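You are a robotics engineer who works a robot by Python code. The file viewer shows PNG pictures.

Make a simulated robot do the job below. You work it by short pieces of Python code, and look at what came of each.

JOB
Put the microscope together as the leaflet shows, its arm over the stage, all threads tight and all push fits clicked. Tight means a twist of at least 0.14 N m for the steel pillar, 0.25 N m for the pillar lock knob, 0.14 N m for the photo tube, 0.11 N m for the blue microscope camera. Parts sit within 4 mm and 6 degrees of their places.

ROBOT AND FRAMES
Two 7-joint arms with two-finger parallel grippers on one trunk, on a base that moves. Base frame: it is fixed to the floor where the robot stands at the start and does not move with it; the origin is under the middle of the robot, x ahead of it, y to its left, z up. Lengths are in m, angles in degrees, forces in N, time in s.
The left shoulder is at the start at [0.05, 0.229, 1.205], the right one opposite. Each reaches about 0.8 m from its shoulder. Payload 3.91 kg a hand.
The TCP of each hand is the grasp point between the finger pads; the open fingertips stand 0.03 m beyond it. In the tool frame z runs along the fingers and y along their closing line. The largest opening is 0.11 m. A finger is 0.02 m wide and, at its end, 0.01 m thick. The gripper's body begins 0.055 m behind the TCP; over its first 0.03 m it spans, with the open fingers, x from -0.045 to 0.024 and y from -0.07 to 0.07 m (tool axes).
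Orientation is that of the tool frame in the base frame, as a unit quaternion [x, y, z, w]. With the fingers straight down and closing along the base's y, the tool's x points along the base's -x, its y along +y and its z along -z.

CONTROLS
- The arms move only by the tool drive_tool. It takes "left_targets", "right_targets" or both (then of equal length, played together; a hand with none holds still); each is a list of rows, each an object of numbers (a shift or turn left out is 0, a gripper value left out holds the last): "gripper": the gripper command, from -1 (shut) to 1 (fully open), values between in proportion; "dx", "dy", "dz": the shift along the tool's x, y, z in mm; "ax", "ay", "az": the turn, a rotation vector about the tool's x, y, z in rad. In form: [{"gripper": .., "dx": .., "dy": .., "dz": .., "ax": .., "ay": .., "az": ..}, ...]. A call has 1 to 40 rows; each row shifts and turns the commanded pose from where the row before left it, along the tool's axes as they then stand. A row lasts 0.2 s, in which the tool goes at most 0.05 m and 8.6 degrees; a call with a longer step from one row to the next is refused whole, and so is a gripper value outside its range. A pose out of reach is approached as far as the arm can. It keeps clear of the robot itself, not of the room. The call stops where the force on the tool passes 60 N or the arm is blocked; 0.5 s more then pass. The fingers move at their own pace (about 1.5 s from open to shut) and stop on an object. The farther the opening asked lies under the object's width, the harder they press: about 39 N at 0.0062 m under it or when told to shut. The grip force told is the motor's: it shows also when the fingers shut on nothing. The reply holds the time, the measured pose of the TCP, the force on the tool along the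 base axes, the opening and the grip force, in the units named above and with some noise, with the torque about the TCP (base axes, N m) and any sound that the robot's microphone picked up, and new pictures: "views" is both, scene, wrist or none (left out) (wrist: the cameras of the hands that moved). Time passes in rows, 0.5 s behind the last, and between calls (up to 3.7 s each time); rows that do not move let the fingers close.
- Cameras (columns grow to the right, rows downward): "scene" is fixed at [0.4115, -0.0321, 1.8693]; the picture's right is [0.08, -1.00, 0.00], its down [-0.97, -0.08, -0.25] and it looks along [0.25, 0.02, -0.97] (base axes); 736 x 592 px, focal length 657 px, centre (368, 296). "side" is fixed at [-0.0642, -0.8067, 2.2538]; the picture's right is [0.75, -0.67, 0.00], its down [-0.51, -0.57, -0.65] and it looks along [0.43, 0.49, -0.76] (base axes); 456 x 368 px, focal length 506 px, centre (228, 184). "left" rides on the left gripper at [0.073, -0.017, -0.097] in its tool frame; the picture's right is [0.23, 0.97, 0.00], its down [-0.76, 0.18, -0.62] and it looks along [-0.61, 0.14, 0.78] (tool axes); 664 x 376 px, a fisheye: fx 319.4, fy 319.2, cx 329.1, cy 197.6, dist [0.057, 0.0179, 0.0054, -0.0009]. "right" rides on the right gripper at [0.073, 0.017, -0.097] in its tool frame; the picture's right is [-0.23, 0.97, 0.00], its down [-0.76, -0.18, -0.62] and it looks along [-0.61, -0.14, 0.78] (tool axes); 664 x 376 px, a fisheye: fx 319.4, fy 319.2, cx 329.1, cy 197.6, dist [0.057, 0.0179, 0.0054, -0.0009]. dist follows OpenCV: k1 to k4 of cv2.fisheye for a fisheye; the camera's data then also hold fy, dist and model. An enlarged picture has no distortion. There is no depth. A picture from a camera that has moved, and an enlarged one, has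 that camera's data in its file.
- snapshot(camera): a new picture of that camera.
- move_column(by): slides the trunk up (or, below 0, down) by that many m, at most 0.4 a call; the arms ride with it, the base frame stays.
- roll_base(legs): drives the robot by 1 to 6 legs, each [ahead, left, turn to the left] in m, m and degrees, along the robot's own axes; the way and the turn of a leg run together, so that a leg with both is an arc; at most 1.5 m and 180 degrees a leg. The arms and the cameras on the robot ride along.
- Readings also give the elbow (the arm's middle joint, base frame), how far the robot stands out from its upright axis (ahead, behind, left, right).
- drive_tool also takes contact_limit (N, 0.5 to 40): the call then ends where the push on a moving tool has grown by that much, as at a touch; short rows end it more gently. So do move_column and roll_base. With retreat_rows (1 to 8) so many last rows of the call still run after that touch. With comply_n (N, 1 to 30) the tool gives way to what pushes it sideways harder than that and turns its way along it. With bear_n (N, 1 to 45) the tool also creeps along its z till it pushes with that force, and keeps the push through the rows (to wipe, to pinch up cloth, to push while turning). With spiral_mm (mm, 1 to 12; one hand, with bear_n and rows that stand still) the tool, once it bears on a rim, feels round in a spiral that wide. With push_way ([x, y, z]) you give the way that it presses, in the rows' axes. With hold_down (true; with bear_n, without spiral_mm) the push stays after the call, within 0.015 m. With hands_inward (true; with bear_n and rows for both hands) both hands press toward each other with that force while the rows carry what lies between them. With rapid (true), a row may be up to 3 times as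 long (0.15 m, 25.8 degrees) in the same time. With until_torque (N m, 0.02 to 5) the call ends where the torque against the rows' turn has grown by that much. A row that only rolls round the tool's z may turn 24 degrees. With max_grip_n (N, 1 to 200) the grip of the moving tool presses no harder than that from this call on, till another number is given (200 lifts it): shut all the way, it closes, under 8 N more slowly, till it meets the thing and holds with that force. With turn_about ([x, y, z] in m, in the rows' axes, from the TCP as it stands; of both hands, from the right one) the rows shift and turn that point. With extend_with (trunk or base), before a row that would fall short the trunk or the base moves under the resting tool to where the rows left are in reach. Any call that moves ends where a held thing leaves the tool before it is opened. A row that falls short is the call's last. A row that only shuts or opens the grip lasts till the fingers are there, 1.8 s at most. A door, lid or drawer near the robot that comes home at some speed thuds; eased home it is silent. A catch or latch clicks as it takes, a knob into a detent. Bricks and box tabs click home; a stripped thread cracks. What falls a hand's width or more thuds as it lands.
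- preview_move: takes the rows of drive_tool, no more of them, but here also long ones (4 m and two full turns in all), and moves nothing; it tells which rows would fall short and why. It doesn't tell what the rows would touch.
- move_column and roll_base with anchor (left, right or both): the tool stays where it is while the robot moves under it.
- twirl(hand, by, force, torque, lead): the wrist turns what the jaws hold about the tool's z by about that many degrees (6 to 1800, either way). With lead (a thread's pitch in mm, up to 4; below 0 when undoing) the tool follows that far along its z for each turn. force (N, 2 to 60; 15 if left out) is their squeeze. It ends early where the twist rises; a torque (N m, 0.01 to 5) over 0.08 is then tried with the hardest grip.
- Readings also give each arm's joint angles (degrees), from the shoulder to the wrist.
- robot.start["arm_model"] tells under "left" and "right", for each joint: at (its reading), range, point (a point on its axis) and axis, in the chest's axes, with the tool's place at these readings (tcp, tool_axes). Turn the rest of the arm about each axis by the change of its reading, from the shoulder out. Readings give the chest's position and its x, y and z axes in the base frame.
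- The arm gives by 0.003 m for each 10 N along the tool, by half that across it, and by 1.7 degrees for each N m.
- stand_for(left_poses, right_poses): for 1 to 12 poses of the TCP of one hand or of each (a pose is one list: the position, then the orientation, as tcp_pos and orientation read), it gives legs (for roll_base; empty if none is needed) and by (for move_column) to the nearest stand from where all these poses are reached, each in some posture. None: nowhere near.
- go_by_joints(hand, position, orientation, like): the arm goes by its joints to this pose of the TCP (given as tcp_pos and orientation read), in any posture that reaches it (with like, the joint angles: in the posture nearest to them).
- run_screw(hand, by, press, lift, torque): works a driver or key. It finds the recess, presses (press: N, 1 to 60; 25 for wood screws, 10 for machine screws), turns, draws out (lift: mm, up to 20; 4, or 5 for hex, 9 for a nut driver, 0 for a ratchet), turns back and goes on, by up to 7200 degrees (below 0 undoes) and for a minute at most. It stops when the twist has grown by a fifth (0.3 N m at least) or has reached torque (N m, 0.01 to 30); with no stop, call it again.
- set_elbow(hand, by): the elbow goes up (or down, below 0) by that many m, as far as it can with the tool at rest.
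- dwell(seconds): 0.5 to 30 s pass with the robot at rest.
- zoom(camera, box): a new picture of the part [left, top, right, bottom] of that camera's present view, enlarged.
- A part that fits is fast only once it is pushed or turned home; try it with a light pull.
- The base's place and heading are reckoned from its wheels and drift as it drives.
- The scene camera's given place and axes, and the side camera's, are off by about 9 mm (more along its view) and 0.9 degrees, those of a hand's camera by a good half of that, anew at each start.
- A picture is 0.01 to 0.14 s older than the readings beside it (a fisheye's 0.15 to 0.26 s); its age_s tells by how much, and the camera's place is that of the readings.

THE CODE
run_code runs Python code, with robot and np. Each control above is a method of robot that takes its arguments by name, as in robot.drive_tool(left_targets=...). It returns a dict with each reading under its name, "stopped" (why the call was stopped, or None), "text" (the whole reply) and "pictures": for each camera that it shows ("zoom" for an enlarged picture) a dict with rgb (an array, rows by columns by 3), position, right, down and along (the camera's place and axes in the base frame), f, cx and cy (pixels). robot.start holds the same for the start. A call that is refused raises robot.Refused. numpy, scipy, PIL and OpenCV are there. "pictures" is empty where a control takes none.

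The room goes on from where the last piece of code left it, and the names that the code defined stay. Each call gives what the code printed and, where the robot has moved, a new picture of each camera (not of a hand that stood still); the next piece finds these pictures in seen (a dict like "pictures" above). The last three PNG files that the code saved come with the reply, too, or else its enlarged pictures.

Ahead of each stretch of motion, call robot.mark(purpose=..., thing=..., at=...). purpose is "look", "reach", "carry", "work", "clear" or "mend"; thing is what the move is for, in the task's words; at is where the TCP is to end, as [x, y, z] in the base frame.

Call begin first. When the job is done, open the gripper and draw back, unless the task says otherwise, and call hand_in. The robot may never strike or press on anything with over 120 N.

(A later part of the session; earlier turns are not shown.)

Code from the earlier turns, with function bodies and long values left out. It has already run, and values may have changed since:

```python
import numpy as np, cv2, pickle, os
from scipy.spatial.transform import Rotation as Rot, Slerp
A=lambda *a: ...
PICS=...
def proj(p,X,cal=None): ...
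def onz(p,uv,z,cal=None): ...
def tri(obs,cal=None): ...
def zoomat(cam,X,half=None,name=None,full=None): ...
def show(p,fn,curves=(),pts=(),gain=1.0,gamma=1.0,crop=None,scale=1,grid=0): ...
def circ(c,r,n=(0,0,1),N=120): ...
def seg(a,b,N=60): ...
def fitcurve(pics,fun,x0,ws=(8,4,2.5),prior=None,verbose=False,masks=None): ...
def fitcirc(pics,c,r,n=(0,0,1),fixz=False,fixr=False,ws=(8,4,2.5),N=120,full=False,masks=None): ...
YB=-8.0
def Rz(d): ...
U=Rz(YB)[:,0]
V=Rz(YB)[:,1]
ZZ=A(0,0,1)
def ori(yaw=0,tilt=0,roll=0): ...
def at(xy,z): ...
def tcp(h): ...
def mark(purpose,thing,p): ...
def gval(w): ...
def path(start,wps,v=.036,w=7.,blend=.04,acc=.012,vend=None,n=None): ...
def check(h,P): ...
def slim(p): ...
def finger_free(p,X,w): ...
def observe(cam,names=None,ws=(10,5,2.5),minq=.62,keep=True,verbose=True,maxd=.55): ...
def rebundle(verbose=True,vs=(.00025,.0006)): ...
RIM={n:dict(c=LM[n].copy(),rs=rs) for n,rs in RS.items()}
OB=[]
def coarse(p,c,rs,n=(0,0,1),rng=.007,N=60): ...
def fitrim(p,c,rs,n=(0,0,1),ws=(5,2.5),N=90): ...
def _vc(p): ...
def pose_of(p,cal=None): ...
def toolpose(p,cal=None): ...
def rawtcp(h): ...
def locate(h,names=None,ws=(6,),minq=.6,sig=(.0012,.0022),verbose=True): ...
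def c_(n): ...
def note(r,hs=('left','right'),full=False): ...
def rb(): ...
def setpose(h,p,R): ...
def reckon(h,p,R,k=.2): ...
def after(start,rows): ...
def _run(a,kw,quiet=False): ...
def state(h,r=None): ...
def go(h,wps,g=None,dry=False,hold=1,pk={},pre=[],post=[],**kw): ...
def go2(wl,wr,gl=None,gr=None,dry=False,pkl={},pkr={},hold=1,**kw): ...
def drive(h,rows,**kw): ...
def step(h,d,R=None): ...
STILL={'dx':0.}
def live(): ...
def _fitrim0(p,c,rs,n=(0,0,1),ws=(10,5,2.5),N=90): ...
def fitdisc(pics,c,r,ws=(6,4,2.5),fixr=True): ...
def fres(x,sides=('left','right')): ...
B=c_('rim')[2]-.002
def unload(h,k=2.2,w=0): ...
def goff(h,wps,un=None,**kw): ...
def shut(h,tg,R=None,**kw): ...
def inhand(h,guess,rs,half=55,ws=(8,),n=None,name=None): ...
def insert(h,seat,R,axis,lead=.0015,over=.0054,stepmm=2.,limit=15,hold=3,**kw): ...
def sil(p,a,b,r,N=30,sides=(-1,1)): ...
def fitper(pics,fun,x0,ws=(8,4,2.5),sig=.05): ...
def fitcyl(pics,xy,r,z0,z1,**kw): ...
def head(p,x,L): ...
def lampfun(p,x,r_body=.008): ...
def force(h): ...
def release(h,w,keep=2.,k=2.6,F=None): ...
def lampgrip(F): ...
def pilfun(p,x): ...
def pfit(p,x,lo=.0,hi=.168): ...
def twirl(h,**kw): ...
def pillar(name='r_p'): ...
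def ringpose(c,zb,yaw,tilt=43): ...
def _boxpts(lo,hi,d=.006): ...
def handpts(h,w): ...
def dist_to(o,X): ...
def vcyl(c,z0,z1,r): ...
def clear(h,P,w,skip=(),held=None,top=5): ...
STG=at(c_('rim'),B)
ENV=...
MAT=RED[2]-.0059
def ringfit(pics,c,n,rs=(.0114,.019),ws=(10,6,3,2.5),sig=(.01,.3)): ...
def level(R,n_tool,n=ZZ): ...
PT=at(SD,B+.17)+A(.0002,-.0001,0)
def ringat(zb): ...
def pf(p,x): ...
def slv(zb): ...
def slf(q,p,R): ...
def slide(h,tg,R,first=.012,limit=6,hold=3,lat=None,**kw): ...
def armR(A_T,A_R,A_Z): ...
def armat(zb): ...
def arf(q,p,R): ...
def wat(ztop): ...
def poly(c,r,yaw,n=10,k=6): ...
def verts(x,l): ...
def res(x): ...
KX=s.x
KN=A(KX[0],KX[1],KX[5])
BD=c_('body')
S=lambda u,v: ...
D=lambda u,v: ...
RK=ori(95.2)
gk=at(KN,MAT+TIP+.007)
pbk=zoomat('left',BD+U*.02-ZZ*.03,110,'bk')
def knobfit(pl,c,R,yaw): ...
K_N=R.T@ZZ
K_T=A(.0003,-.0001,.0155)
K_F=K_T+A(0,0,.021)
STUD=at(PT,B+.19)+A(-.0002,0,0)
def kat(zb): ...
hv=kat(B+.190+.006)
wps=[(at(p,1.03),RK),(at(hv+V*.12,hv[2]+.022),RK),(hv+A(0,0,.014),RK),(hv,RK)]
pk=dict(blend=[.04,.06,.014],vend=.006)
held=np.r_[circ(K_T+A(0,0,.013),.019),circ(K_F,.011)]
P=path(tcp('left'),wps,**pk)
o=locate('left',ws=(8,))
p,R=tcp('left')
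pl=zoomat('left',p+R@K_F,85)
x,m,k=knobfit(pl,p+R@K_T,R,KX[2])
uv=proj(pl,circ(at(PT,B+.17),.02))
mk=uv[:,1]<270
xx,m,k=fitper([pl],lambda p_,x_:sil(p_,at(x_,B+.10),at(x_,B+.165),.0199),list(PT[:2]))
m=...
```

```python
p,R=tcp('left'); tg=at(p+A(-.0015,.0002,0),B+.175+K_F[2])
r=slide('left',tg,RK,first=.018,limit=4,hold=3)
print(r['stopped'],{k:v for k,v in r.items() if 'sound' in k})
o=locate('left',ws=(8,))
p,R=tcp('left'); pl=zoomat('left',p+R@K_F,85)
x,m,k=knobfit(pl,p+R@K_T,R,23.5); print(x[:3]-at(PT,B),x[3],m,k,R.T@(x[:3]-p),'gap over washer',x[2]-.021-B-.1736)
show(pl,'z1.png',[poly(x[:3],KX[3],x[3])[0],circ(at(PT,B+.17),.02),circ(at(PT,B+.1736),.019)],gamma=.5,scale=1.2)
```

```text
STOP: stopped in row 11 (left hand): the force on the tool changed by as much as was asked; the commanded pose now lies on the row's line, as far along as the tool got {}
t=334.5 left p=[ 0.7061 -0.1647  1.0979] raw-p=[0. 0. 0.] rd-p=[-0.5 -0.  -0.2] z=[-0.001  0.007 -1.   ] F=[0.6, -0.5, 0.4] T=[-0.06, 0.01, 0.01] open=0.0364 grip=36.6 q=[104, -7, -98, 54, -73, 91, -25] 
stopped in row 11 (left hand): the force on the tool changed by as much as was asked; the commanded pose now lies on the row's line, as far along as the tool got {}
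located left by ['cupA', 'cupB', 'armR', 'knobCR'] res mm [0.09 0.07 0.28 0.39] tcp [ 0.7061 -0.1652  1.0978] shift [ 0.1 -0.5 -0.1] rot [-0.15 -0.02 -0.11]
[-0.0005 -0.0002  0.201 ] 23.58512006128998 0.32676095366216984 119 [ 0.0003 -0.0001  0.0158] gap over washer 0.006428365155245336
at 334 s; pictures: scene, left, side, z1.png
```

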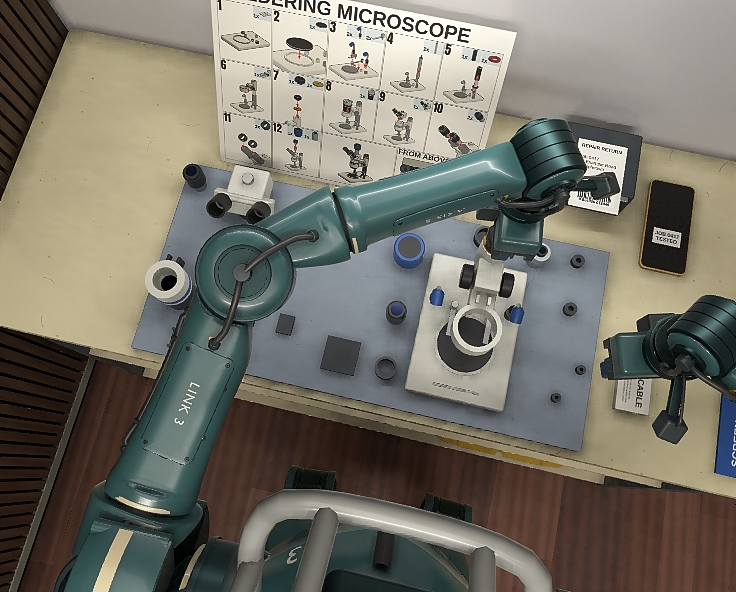

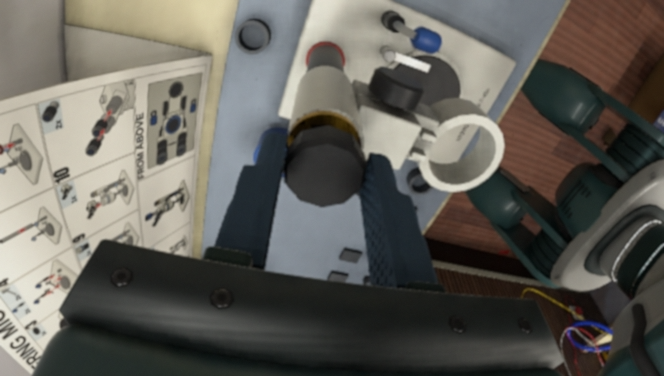

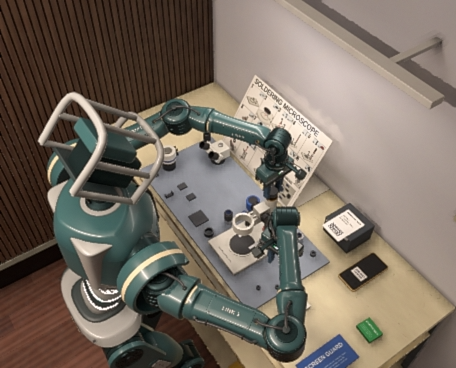

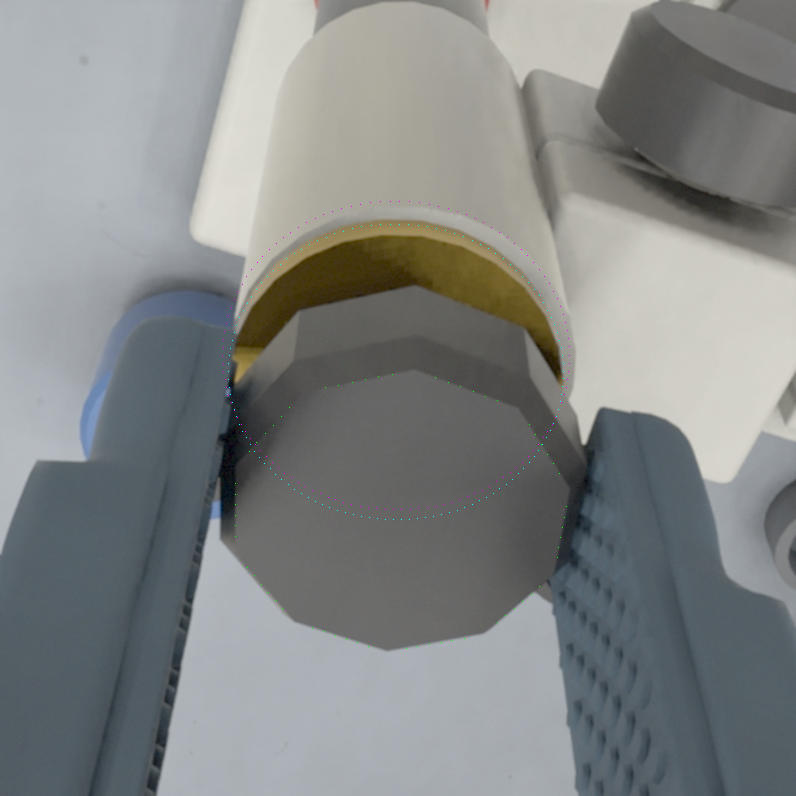

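```python
mark('work','pillar lock knob',tcp('left')[0]-A(0,0,.0064))
r=twirl('left',by=1800,force=20,torque=.35,lead=1.25); print(r['text'][:900])
def ringcheck():
    ps=zoomat('scene',c_('armR'),62); c,q,m=fitrim(ps,c_('armR'),[.02605,.0328],ws=(12,)); d=c-STG; print('ring U,V mm',round(d@U*1000,2),round(d@V*1000,2),'q',round(q,2)); return ps,c
ps,c=ringcheck()
o=locate('left',ws=(8,))
p,R=tcp('left'); pl=zoomat('left',p+R@K_F,85)
show(pl,'z1.png',[circ(at(PT,B+.1736+.021),.017),circ(at(PT,B+.17),.02),circ(at(PT,B+.1736),.019)],gamma=.5,scale=1.2)
show(zoomat('side',STUD,38),'z2.png',[circ(at(PT,B+.1736+.021),.017)],scale=1.6,gamma=.7)
```

```text
STOP: None {'fingers rolled': 1020.0, 'strokes': 7}
t=394.7 left p=[ 0.7067 -0.1653  1.0927] raw-p=[0. 0. 0.] rd-p=[0.8 0.2 0.6] z=[ 0.    -0.004 -1.   ] F=[0.9, -0.4, 0.2] T=[0.01, 0.02, 0.02] open=0.057 grip=0.0 q=[98, -6, -87, 55, -85, 96, -144] {'mean force': [-0.23, -0.03, -0.05]}
time_s: 394.7
left_tcp_pos: [0.7089, -0.1675, 1.0933]
left_orientation: [0.279, 0.96, -0.002, 0.0]
left_contact_force: [0.9, -0.4, 0.2]
left_mean force: [-0.23, -0.03, -0.05]
left_wrist_torque: [0.01, 0.02, 0.02]
left_opening: 0.057
left_grasp_force: 0.0
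left_joint angles: [97.8, -6.2, -86.6, 54.8, -85.0, 96.3, -143.7]
left_elbow: [0.5818, 0.1029, 1.2465]
right_tcp_pos: [0.5621, -0.3416, 1.0493]
right_orientation: [-0.06, 0.998, -0.002, 0.0]
right_contact_force: [-0.4, -1.1, 1.0]
right_mean force: [-0.04, -0.16, -0.21]
right_wrist_torque: [-0.03, 0.0, -0.01]
right_opening: 0.0435
right_grasp_force: 0.1
right_joint angles: [92.8, 64.6, -86.2, 119.3, -86.0, 95.0, -139.2]
right_elbow: [0.3425, -0.547, 1.2134]
trunk travel left (down, up): [-0.424, 0.079]
robot x, y, heading: [0.214, -0.0211, -7.4]
stands out: [0.56, 0.295, 0.295, 0.563]
chest position: [0.209, -0.026, 1.2051]
chest axes: [[
ring U,V mm 0.05 0.03 q 0.95
located left by ['cam', 'clip2h'] res mm [0.01 0.01] tcp [ 0.7069 -0.1656  1.0931] shift [ 0.2 -0.3  0.4] rot [-0.01 -0.01 -0.05]
at 395 s; pictures: scene, left, side, z1.png, z2.png
```

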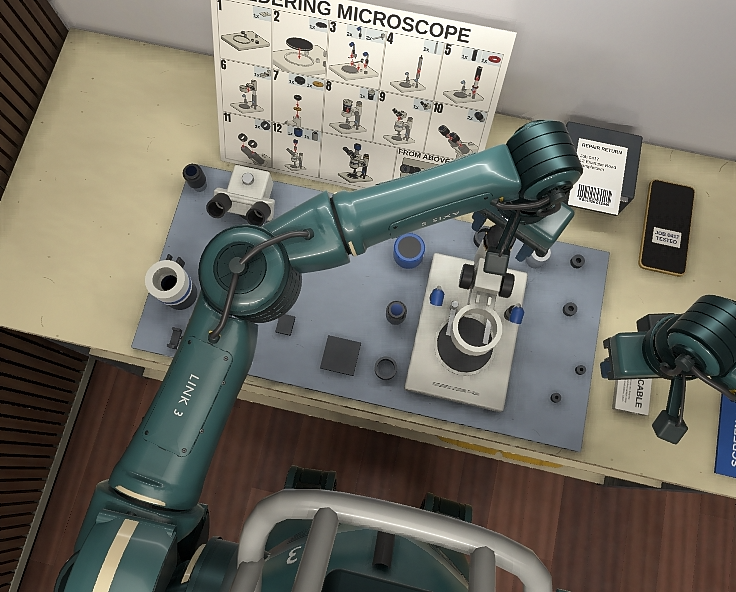

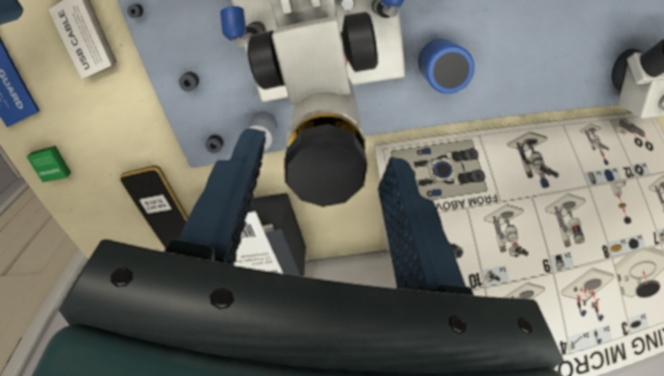

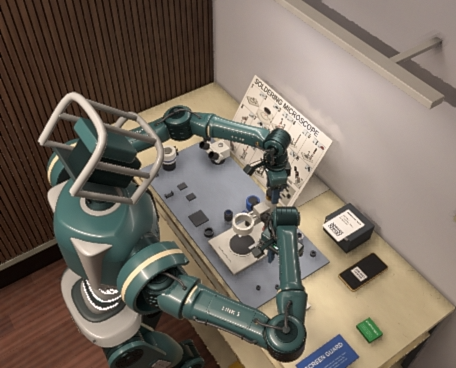

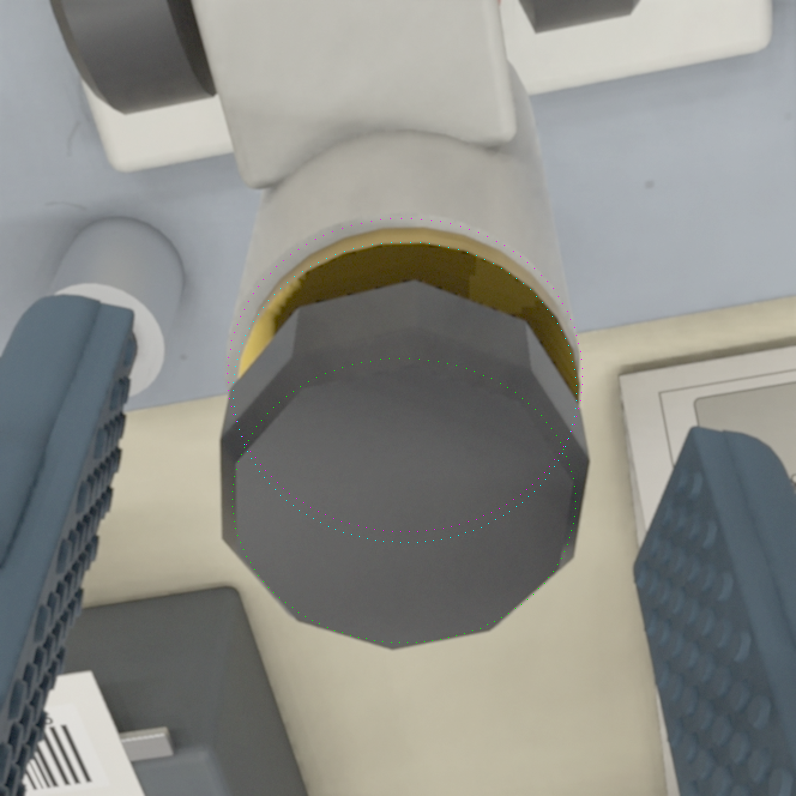

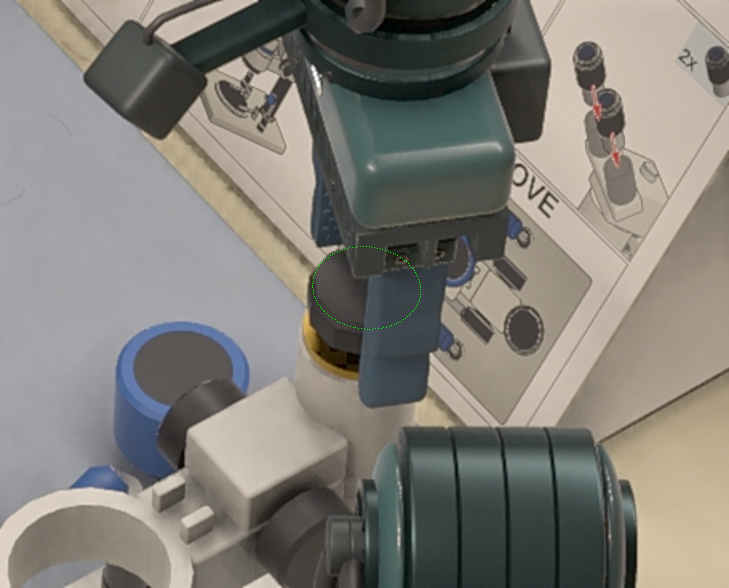

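```python
r=twirl('left',by=1800,force=20,torque=.35,lead=1.25); print({k:v for k,v in r.items() if not k.startswith(('left','right','chest','pictures','text','robot','stands','trunk'))})
ps,c=ringcheck()
o=locate('left',ws=(8,))
p,R=tcp('left'); pl=zoomat('left',p+R@K_F,85)
show(pl,'z1.png',[circ(at(PT,B+.1736+.021),.017),circ(at(PT,B+.17),.02),circ(at(PT,B+.1736),.019)],gamma=.5,scale=1.2)
show(zoomat('side',STUD,38),'z2.png',[circ(at(PT,B+.1736+.021),.017)],scale=1.6,gamma=.7)
```

```text
STOP: the twist at the wrist rose to the torque asked for {'fingers rolled': 491.0, 'strokes': 6}
t=447.9 left p=[ 0.7068 -0.1661  1.0915] raw-p=[ 0. -0.  0.] rd-p=[ 0.5  1.7 -0.9] z=[-0.01   0.009 -1.   ] F=[-0.5, -0.1, 0.8] T=[-0.03, -0.01, 0.02] open=0.0561 grip=0.1 q=[99, -7, -89, 54, -82, 96, -3] {'mean force': [-0.08, -0.11, 0.03]}
{'stopped': 'the twist at the wrist rose to the torque asked for', 'time_s': 447.9, 'stops so far': 1, 'fingers rolled': 491.0, 'strokes': 6}
ring U,V mm 0.3 1.91 q 0.95
located left by ['cupA', 'cupB', 'knobCR', 'clip1h'] res mm [0.13 0.14 0.28 0.42] tcp [ 0.7075 -0.1644  1.0913] shift [ 0.8  1.7 -0.2] rot [-0.29  0.26  0.01]
at 448 s; pictures: scene, left, side, z1.png, z2.png
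```

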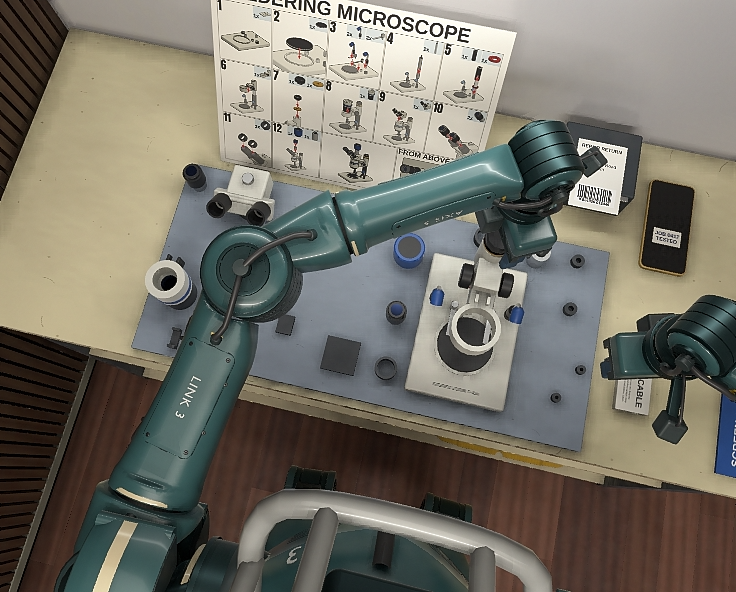

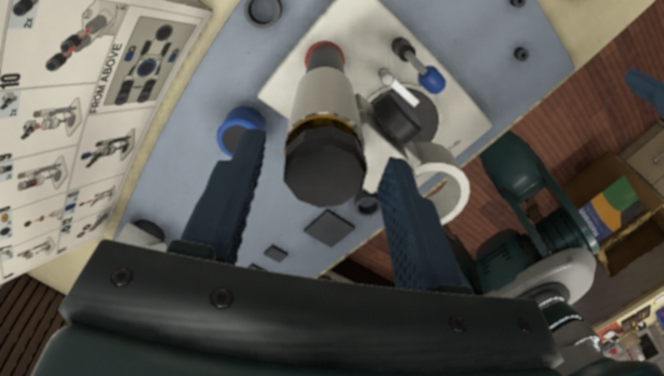

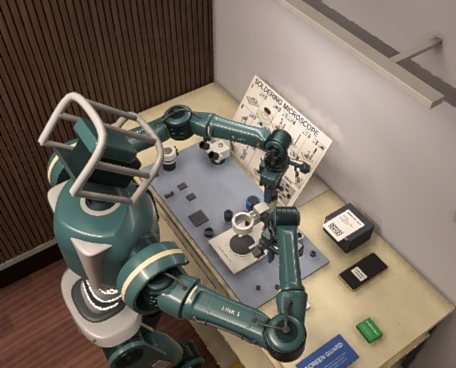

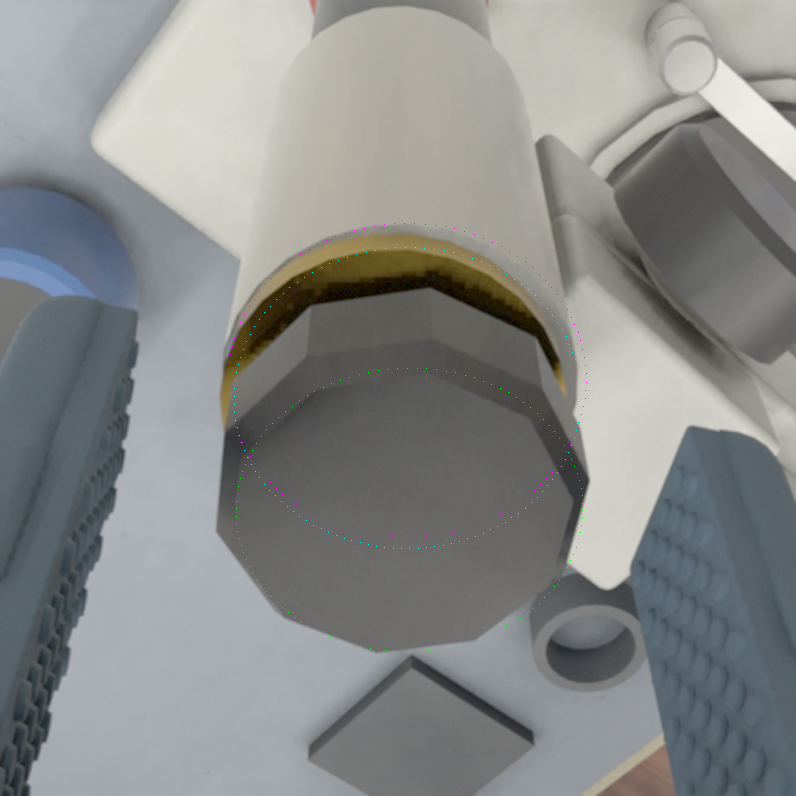

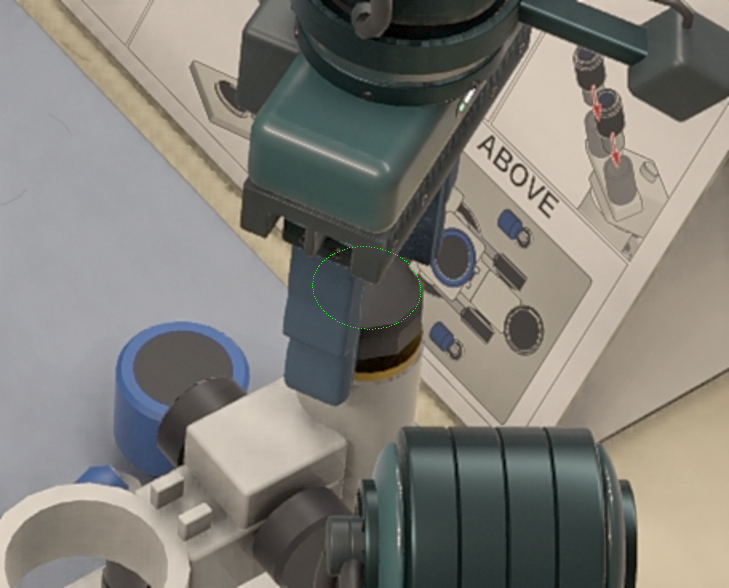

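```python
for nm,rs in(('knobCL',[.005]),('knobCR',[.005]),('rim',[.0423,.0466]),('armR',[.02605,.0328]),('cupA',[.01325,.017]),('cam',[.0179,.022])):
    for cam in('scene','side'):
        pp=zoomat(cam,c_(nm),62 if cam=='scene' else 38); c,q,m=fitrim(pp,c_(nm),rs,ws=(8,)); d=(c-c_(nm))*1000; print(nm,cam,round(d@U,2),round(d@V,2),round(q,2))
print(ENV['base'])
cb,Rb_,hs=ENV['base'][1:]
def boxtop(c,R,hs,z):
    C=[at(c+R@A(a*hs[0],b*hs[1],0),z) for a,b in((1,1),(1,-1),(-1,-1),(-1,1),(1,1))]; return np.concatenate([seg(a,b) for a,b in zip(C[:-1],C[1:])])
pz=zoomat('scene',at(STG,B)+U*.02,110)
show(pz,'z1.png',[boxtop(cb,Rb_,hs,B),circ(c_('rim'),.0466),circ(c_('armR'),.0328)],scale=1.4)
print([k for k,v in PICS.items() if v['cam']=='scene'])
```

```text
knobCL scene 0.42 -0.2 0.91
knobCL side -4.53 4.93 0.39
knobCR scene 0.31 -0.13 0.39
knobCR side -4.1 -3.33 0.54
rim scene 0.4 -0.08 0.77
rim side 0.59 0.26 0.72
armR scene 0.3 1.91 0.94
armR side 0.18 1.71 0.97
cupA scene 0.01 0.03 0.98
cupA side -0.1 -0.03 0.91
cam scene 0.01 0.09 0.97
cam side 0.08 -0.06 0.72
('box', array([ 0.6224, -0.1533,  0.8711]), array([[ 0.9903,  0.1392,  0.    ],
       [-0.1392,  0.9903, -0.    ],
       [-0.    ,  0.    ,  1.    ]]), (0.11, 0.075, 0.01))
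['scene0', 's_baseB', 's_baseF', 's_clips', 's_lamps', 's_plate', 's_cam', 's_arm', 's_head', 's_body', 's_blocks', 's_lhand', 's_floor', 's_c1', 's_c2', 's8', 's_pil', 's_ho', 's_tmp', 's_red', 's_s', 'bs']
at 448 s; pictures: z1.png
```

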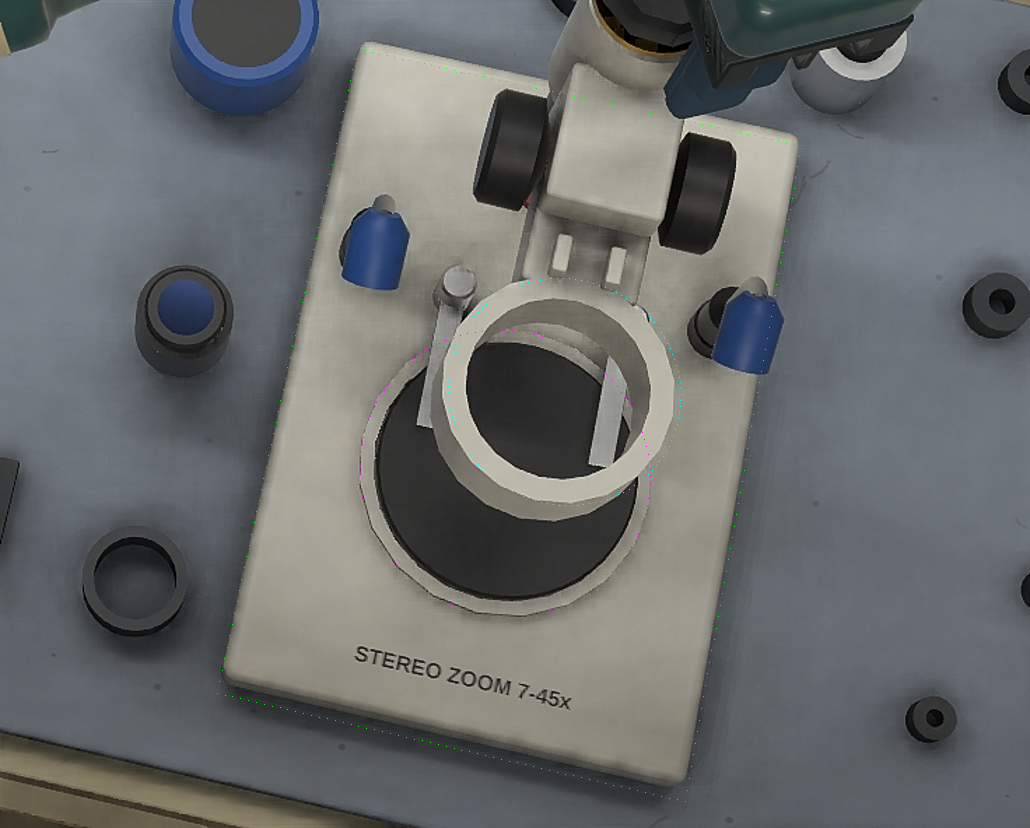

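```python
dB=U*.0004-V*.0001
for n_ in('knobCL','knobCR'): RIM[n_]['c']=c_(n_)+dB
OB[:]=[o_ for o_ in OB if o_[1] not in('knobCL','knobCR','armR','ptop','pstud') or o_[1] in()]
for n_ in('ptop','pstud'): RIM[n_]['gone']=True
PT=PT+dB; STG=STG+dB
ps=zoomat('scene',c_('armR'),62); pd=zoomat('side',c_('armR'),38)
c1,q,m=fitrim(ps,c_('armR')+V*.0018,[.02605,.0328],ws=(8,)); c2,q,m=fitrim(pd,c1,[.02605,.0328],ws=(8,)); X,e=tri([(ps,proj(ps,c1)),(pd,proj(pd,c2))]); print(X-STG,e,c1-STG)
RIM['armR']['c']=X
print('ring radii',fitcirc([ps,pd],X,.02605,fixz=True,ws=(3,2.5)),fitcirc([ps,pd],X,.0328,fixz=True,ws=(3,2.5)))
ENV['knobP']=vcyl(PT,B+.1736,B+.195,.019)
BD=c_('body')
print('lower part',fitcyl(['bk','bd'],BD[:2],.0257,MAT+.003,MAT+.038))
print('upper part',fitcyl(['bk','bd'],BD[:2],.029,BD[2]-.036,BD[2]-.003))
print('foot',fitcirc(['bk','bd'],at(BD,MAT),.0257,ws=(5,3,2.5)))
print('shoulder',fitcirc(['bk','bd'],BD-ZZ*.039,.029,fixr=True,ws=(8,5,3,2.5)),BD)
cv=[circ(BD,.029),circ(BD-ZZ*.039,.029),circ(at(BD,MAT),.0257),circ(BD,.0181)]
show('bk','z1.png',cv,gamma=.5,scale=1.4); show('bd','z2.png',cv,gamma=.5,scale=2)
```

```text
[0.0002 0.002  0.125 ] [np.float64(0.03), np.float64(0.03)] [0.0002 0.002  0.1253]
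ring radii (array([ 0.6032, -0.1487,  1.006 ]), np.float64(0.02603), 0.18, 244) (array([ 0.6032, -0.1487,  1.006 ]), np.float64(0.03271), 0.36, 237)
lower part (array([0.6487, 0.2956, 0.0259]), 0.44, 103)
upper part (array([0.6489, 0.2951, 0.0289]), 0.25, 106)
foot (array([0.649 , 0.2955, 0.8624]), np.float64(0.02612), 0.28, 190)
shoulder (array([0.6487, 0.2954, 0.9049]), np.float64(0.029), 0.5, 196) [0.6488 0.2953 0.9451]
at 448 s; pictures: z1.png, z2.png
```

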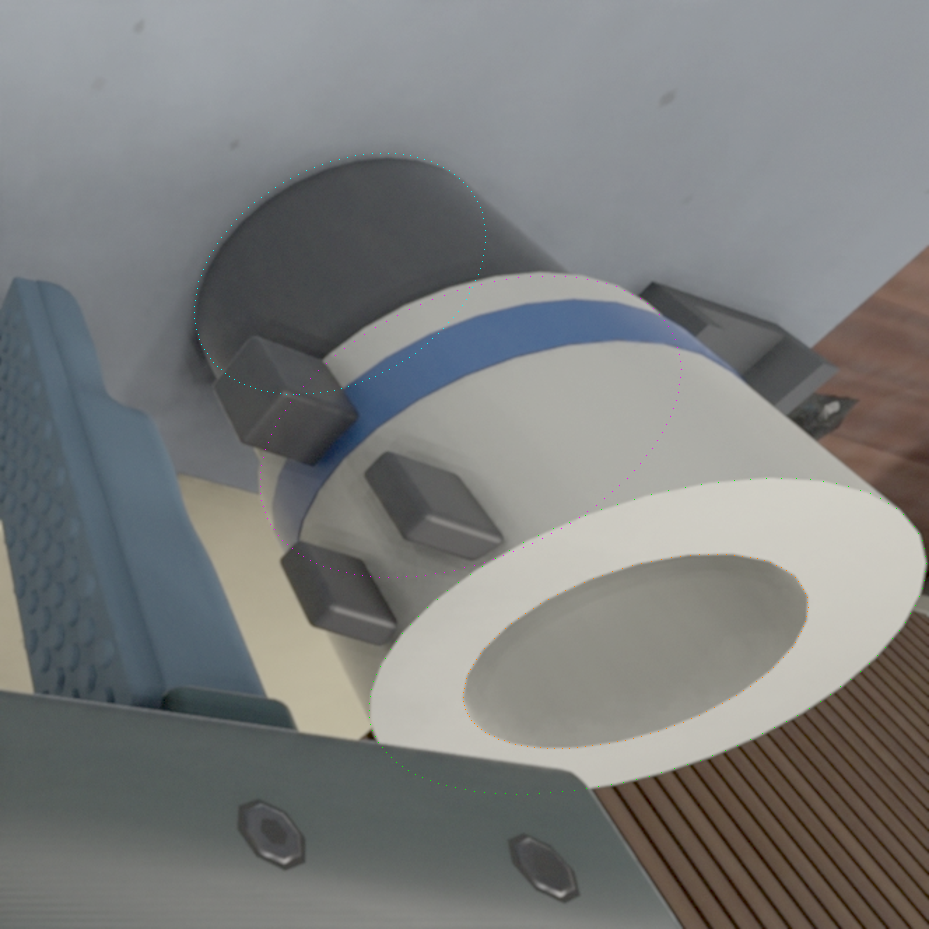

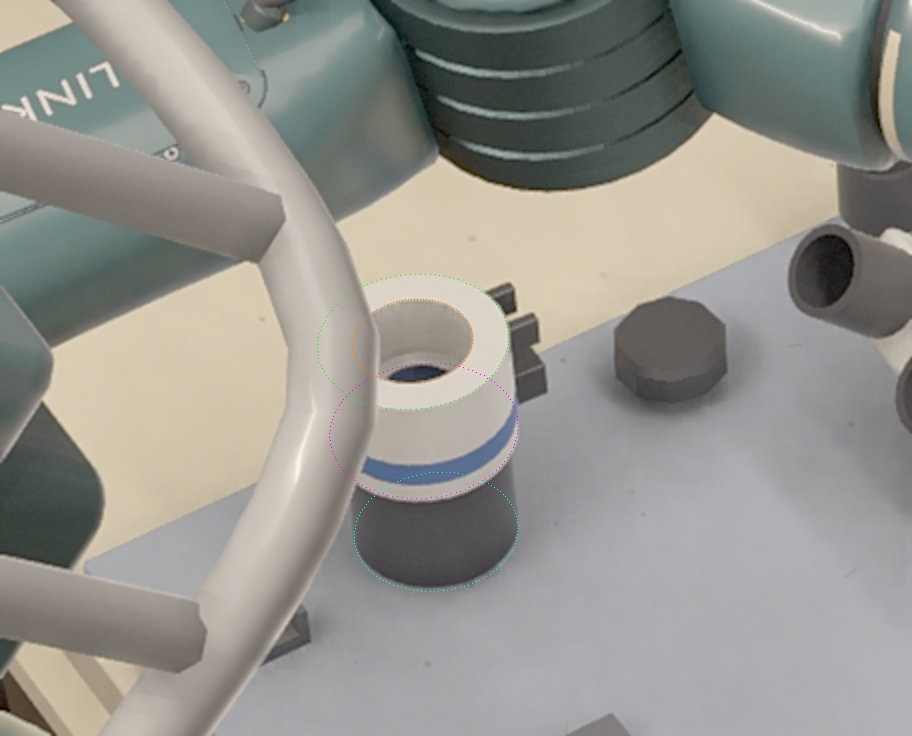

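```python
RBp=ori(5); gb=BD+A(0,0,.008)
p,R=tcp('left')
wps=[(p+A(0,0,.035),R),(at(p+V*.08,p[2]+.035),ori(105)),(at(BD,1.05),RBp),(gb+A(0,0,.02),RBp)]
pk=dict(blend=[.012,.05,.05],vend=.008,w=8)
P=path(tcp('left'),wps,**pk); print(len(P),clear('left',P[:4],.056,top=4),clear('left',P[4:],.076,top=4)); print(check('left',P))
mark('reach','zoom body',gb)
r=go('left',wps,g=[(.3,.076)],hold=4,pk=pk)
o=locate('left',ws=(8,))
pl=zoomat('left',BD+U*.005,110,'b1')
show(pl,'z1.png',[circ(BD,.029),circ(BD,.0181)],gamma=.7,scale=1.2)
pa=zoomat('scene',at(PT,B+.15)-U*.05,62,'rib_s'); pb=zoomat('side',at(PT,B+.15)-U*.05,38,'rib_d')
cv=[circ(at(PT,B+.1736+.021),.017),circ(at(PT,B+.1736),.019),circ(c_('armR'),.0328)]
show(pa,'z2.png',cv,gamma=.7,scale=1.4); show(pb,'z3.png',cv,gamma=.7,scale=2)
```

```text
23 clear: knobP 9 (finger@0), washer 11 (finger@0), armT 13 (finger@0), pillar 19 (finger@0) clear: body 9 (finger@17.5), bodykey 28 (finger@17.5), knobP 32 (finger@0), pstud 47 (finger@0)
model: margin 15 err 0.0 elbow z>=1.19 q=[  83.   76.  -90.  111.  -94.   84. -141.]
t=453.2 left p=[0.6488 0.2952 0.9734] raw-p=[ 0.1 -0.7  1.3] rd-p=[-0.5 -0.2  1.5] z=[ 0.004  0.005 -1.   ] F=[-0.1, -0.1, 0.2] T=[0.01, 0.0, -0.01] open=0.0763 grip=0.0 q=[82, 76, -88, 111, -94, 85, -141] {'mean force': [0.01, -0.06, 0.04]}
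located left by ['body'] res mm [0.] tcp [0.649  0.2943 0.9747] shift [ 0.1 -0.2  0.1] rot [-0. -0. -0.]
at 453 s; pictures: scene, left, side, z1.png, z2.png, z3.png
```

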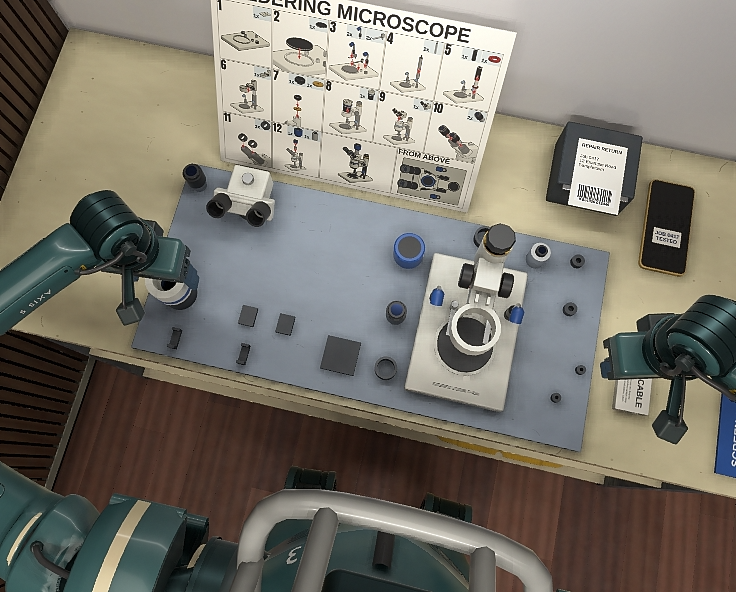

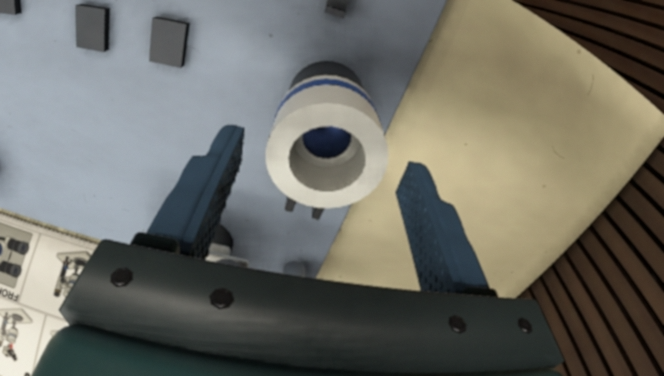

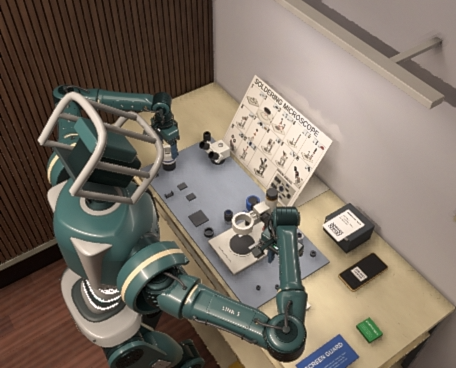

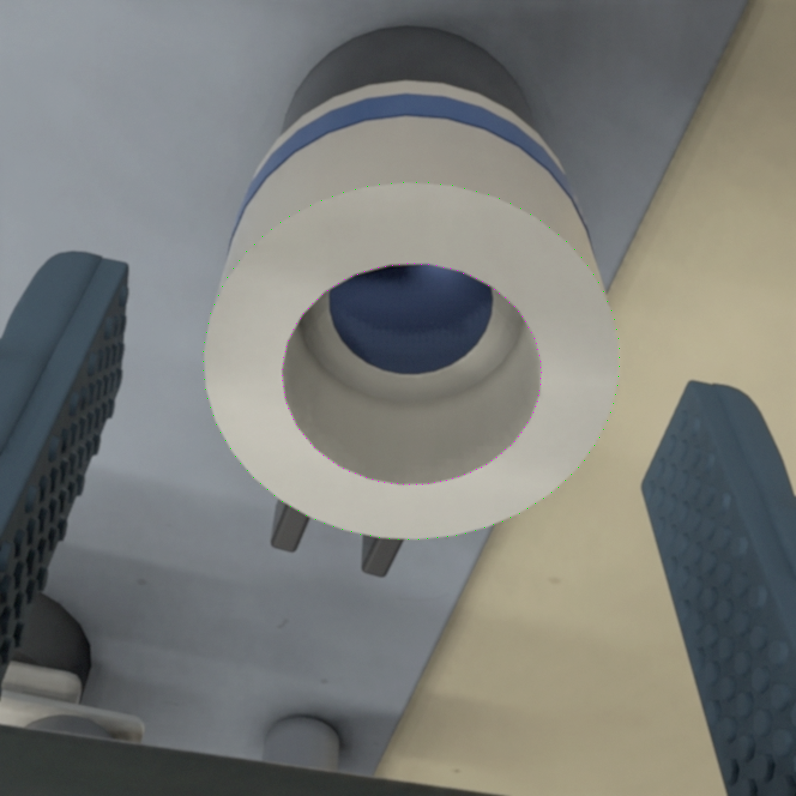

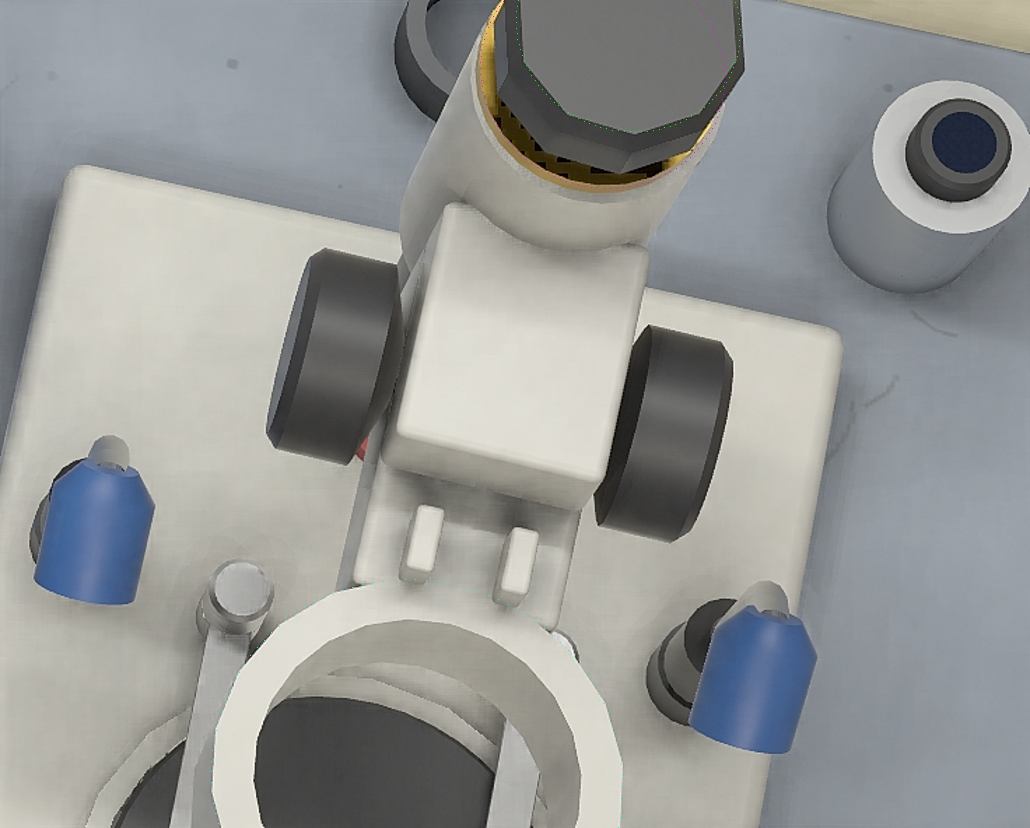

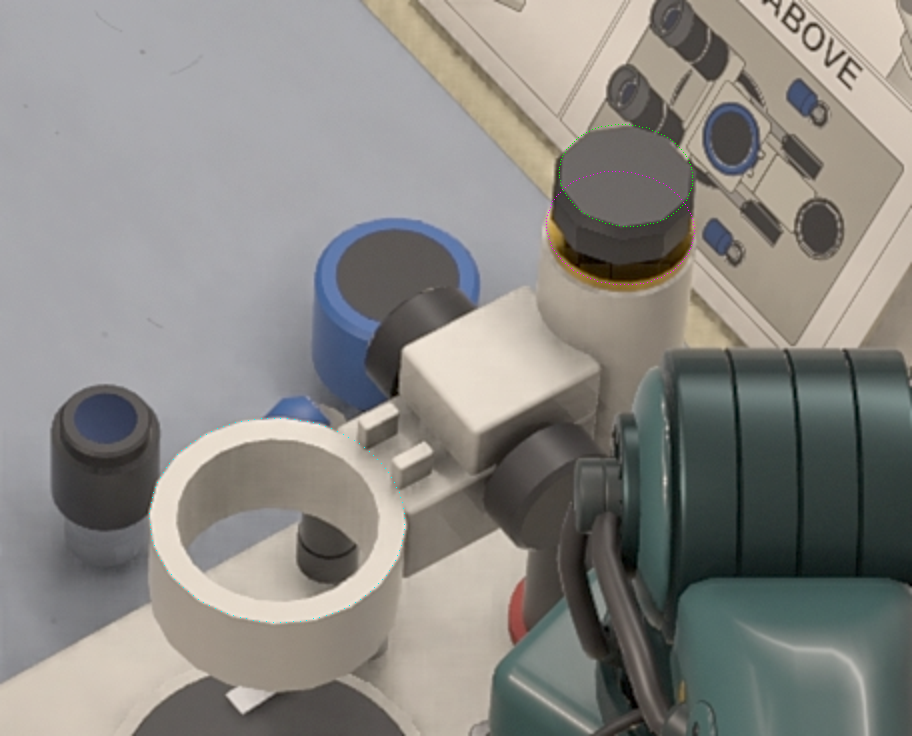

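```python
AR=c_('armR')
S=lambda u,v:((u+.5)/1.4-.5,(v+.5)/1.4-.5); D=lambda u,v:((u+.5)/2-.5,(v+.5)/2-.5)
for k,(a,b) in {'L':((426,539),(377.7,413.7)),'R':((520.5,561.5),(412.7,454.7))}.items():
    X,e=tri([(pa,S(*a)),(pb,D(*b))]); d=X-AR; print(k,(np.array([d@U,d@V,d[2]])*1000).round(2),e)
def rect(u0,u1,v0,v1,z,k=(10,4),sides='lrfb'):
    C={'l':((u0,v1),(u1,v1),k[0]),'r':((u0,v0),(u1,v0),k[0]),'f':((u0,v0),(u0,v1),k[1]),'b':((u1,v0),(u1,v1),k[1])}; P=[];T=[]
    for s_ in sides:
        a,b,n=C[s_]; t=np.linspace(.15,.85,n); a=A(a[0],a[1],z); b=A(b[0],b[1],z); P.append(a+np.outer(t,b-a)); T.append(a+np.outer(t+.02,b-a))
    return np.concatenate(P),np.concatenate(T)
def place(Q,c,Rm): return tuple(A(c)+np.concatenate([q[i] for q in Q])@Rm.T for i in(0,1))
# the tabs: lateral places of their edges in the hand picture
S2=lambda u,v:((u+.5)/1.2-.5,(v+.5)/1.2-.5)
for uv in((271,546),(296,552),(362,572),(386,577)):
    d=onz(pl,S2(*uv),BD[2]-.0012)-BD; print(round(d@U*1000,2),round(d@V*1000,2))
u,v=proj(pl,BD+U*.034); show(pl,'z1.png',crop=(u-90,v-50,u+90,v+50),scale=5,gamma=.6,grid=10); print(int(u-90),int(v-50))
u,v=proj(pa,AR+U*.038+ZZ*.006); show(pa,'z2.png',crop=(u-90,v-60,u+90,v+60),scale=5,gamma=1.5,grid=10); print(int(u-90),int(v-60))
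```

```text
L [36.33  6.96 10.44] [np.float64(0.11), np.float64(0.11)]
R [36.29 -8.49  9.75] [np.float64(0.13), np.float64(0.13)]
36.74 -11.68
36.77 -7.57
37.71 3.72
37.57 7.77
198 412
243 329
at 453 s; pictures: z1.png, z2.png
```

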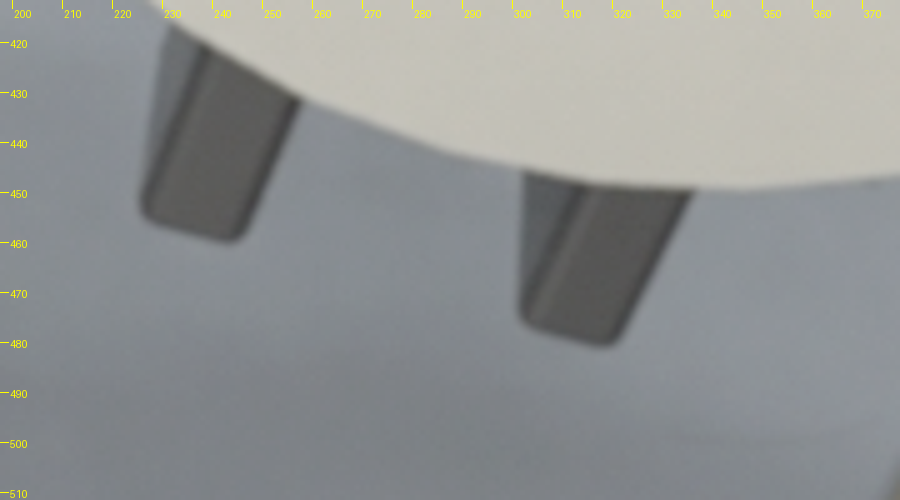

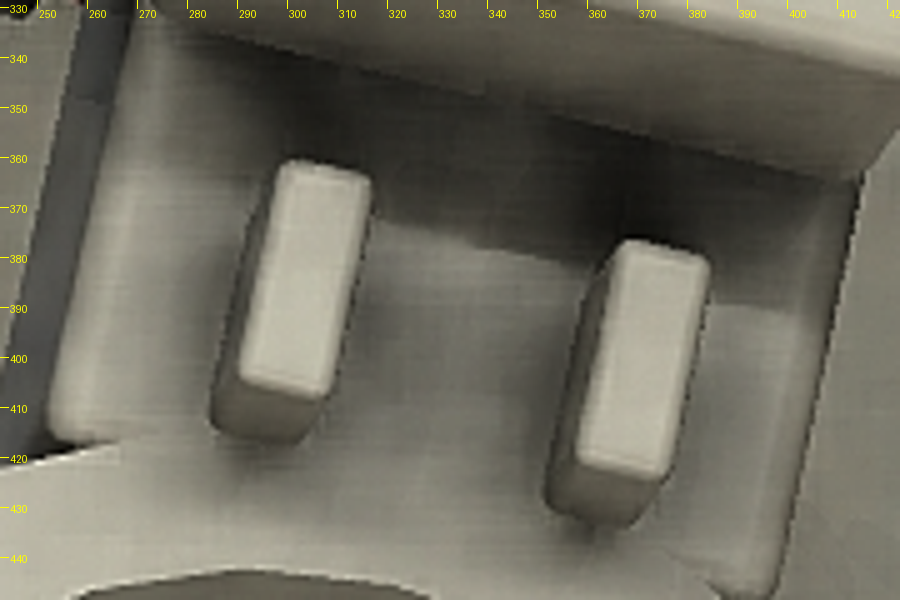

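```python
TABS=[rect(.030,.0373,.0057,.0098,-.0012,(6,4),'lrb'),rect(.030,.0373,-.0098,-.0057,-.0012,(6,4),'lrb')]
def bodyfit(pics,c,Rm,ws=(8,4,2.5),sig=(.003,.003,.002,.02,.02,.2)):
    def fun(x):
        Rr=Rot.from_rotvec(x[3:]).as_matrix()@Rm; Q=[(circ(A(0,0,0),r_,N=100),np.roll(circ(A(0,0,0),r_,N=100),-1,0)) for r_ in(.029,.0181)]+TABS+TABS
        P=circ(A(0,0,-.040),.029,N=100); mk=P[:,0]<-.015; Q.append((P[mk],np.roll(P,-1,0)[mk]))
        return place(Q,x[:3],Rr)
    x0=np.r_[c,0,0,0]; x,m,k,E=fitcurve(pics,fun,x0,ws,lambda x:(x-x0)/A(sig)); return x[:3],Rot.from_rotvec(x[3:]).as_matrix()@Rm,round(m,2),k,fun(x)[0]
yawof=lambda Rm:np.degrees(np.arctan2(Rm[1,0],Rm[0,0]))-YB
c,Rm,m,k,cv=bodyfit([pl],BD,Rz(YB-3)); print('before',c-BD,Rm[:,2],yawof(Rm),m,k)
r=go('left',[(gb,RBp)],g=.068,hold=1,pk=dict(v=.012,acc=.005),post=[dict(gripper=gval(.048)),STILL,STILL,STILL])
p,R=tcp('left'); pl=zoomat('left',BD+U*.005,125,'b2')
c,Rm,m,k,cv=bodyfit([pl],BD,Rz(YB-3),ws=(14,8,4,2.5)); print('after',c-BD,Rm[:,2],yawof(Rm),m,k)
B_T=R.T@(c-p); B_R=R.T@Rm; print(B_T,B_R)
show(pl,'z1.png',[cv],gamma=.7,scale=1.4)
```

```text
before [ 0.0001  0.     -0.0002] [-0.      0.0035  1.    ] -3.2279567788918033 0.22 299
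t=455.6 left p=[0.6487 0.2955 0.9532] raw-p=[-0.3  0.8  0.7] rd-p=[1.1 0.3 0.1] z=[-0.001 -0.    -1.   ] F=[-0.8, -2.0, -0.1] T=[-0.04, -0.02, -0.02] open=0.0568 grip=35.0 q=[80, 76, -90, 110, -96, 82, -142] {'mean force': [-0.08, -0.98, 0.0]}
after [-0.0004  0.0001  0.0003] [0.     0.0044 1.    ] -3.366515075159592 0.26 302
[ 0.0003 -0.0001  0.0079] [[-0.9893 -0.1456  0.0014]
 [-0.1456  0.9893  0.0041]
 [-0.002   0.0038 -1.    ]]
at 456 s; pictures: scene, left, side, z1.png
```

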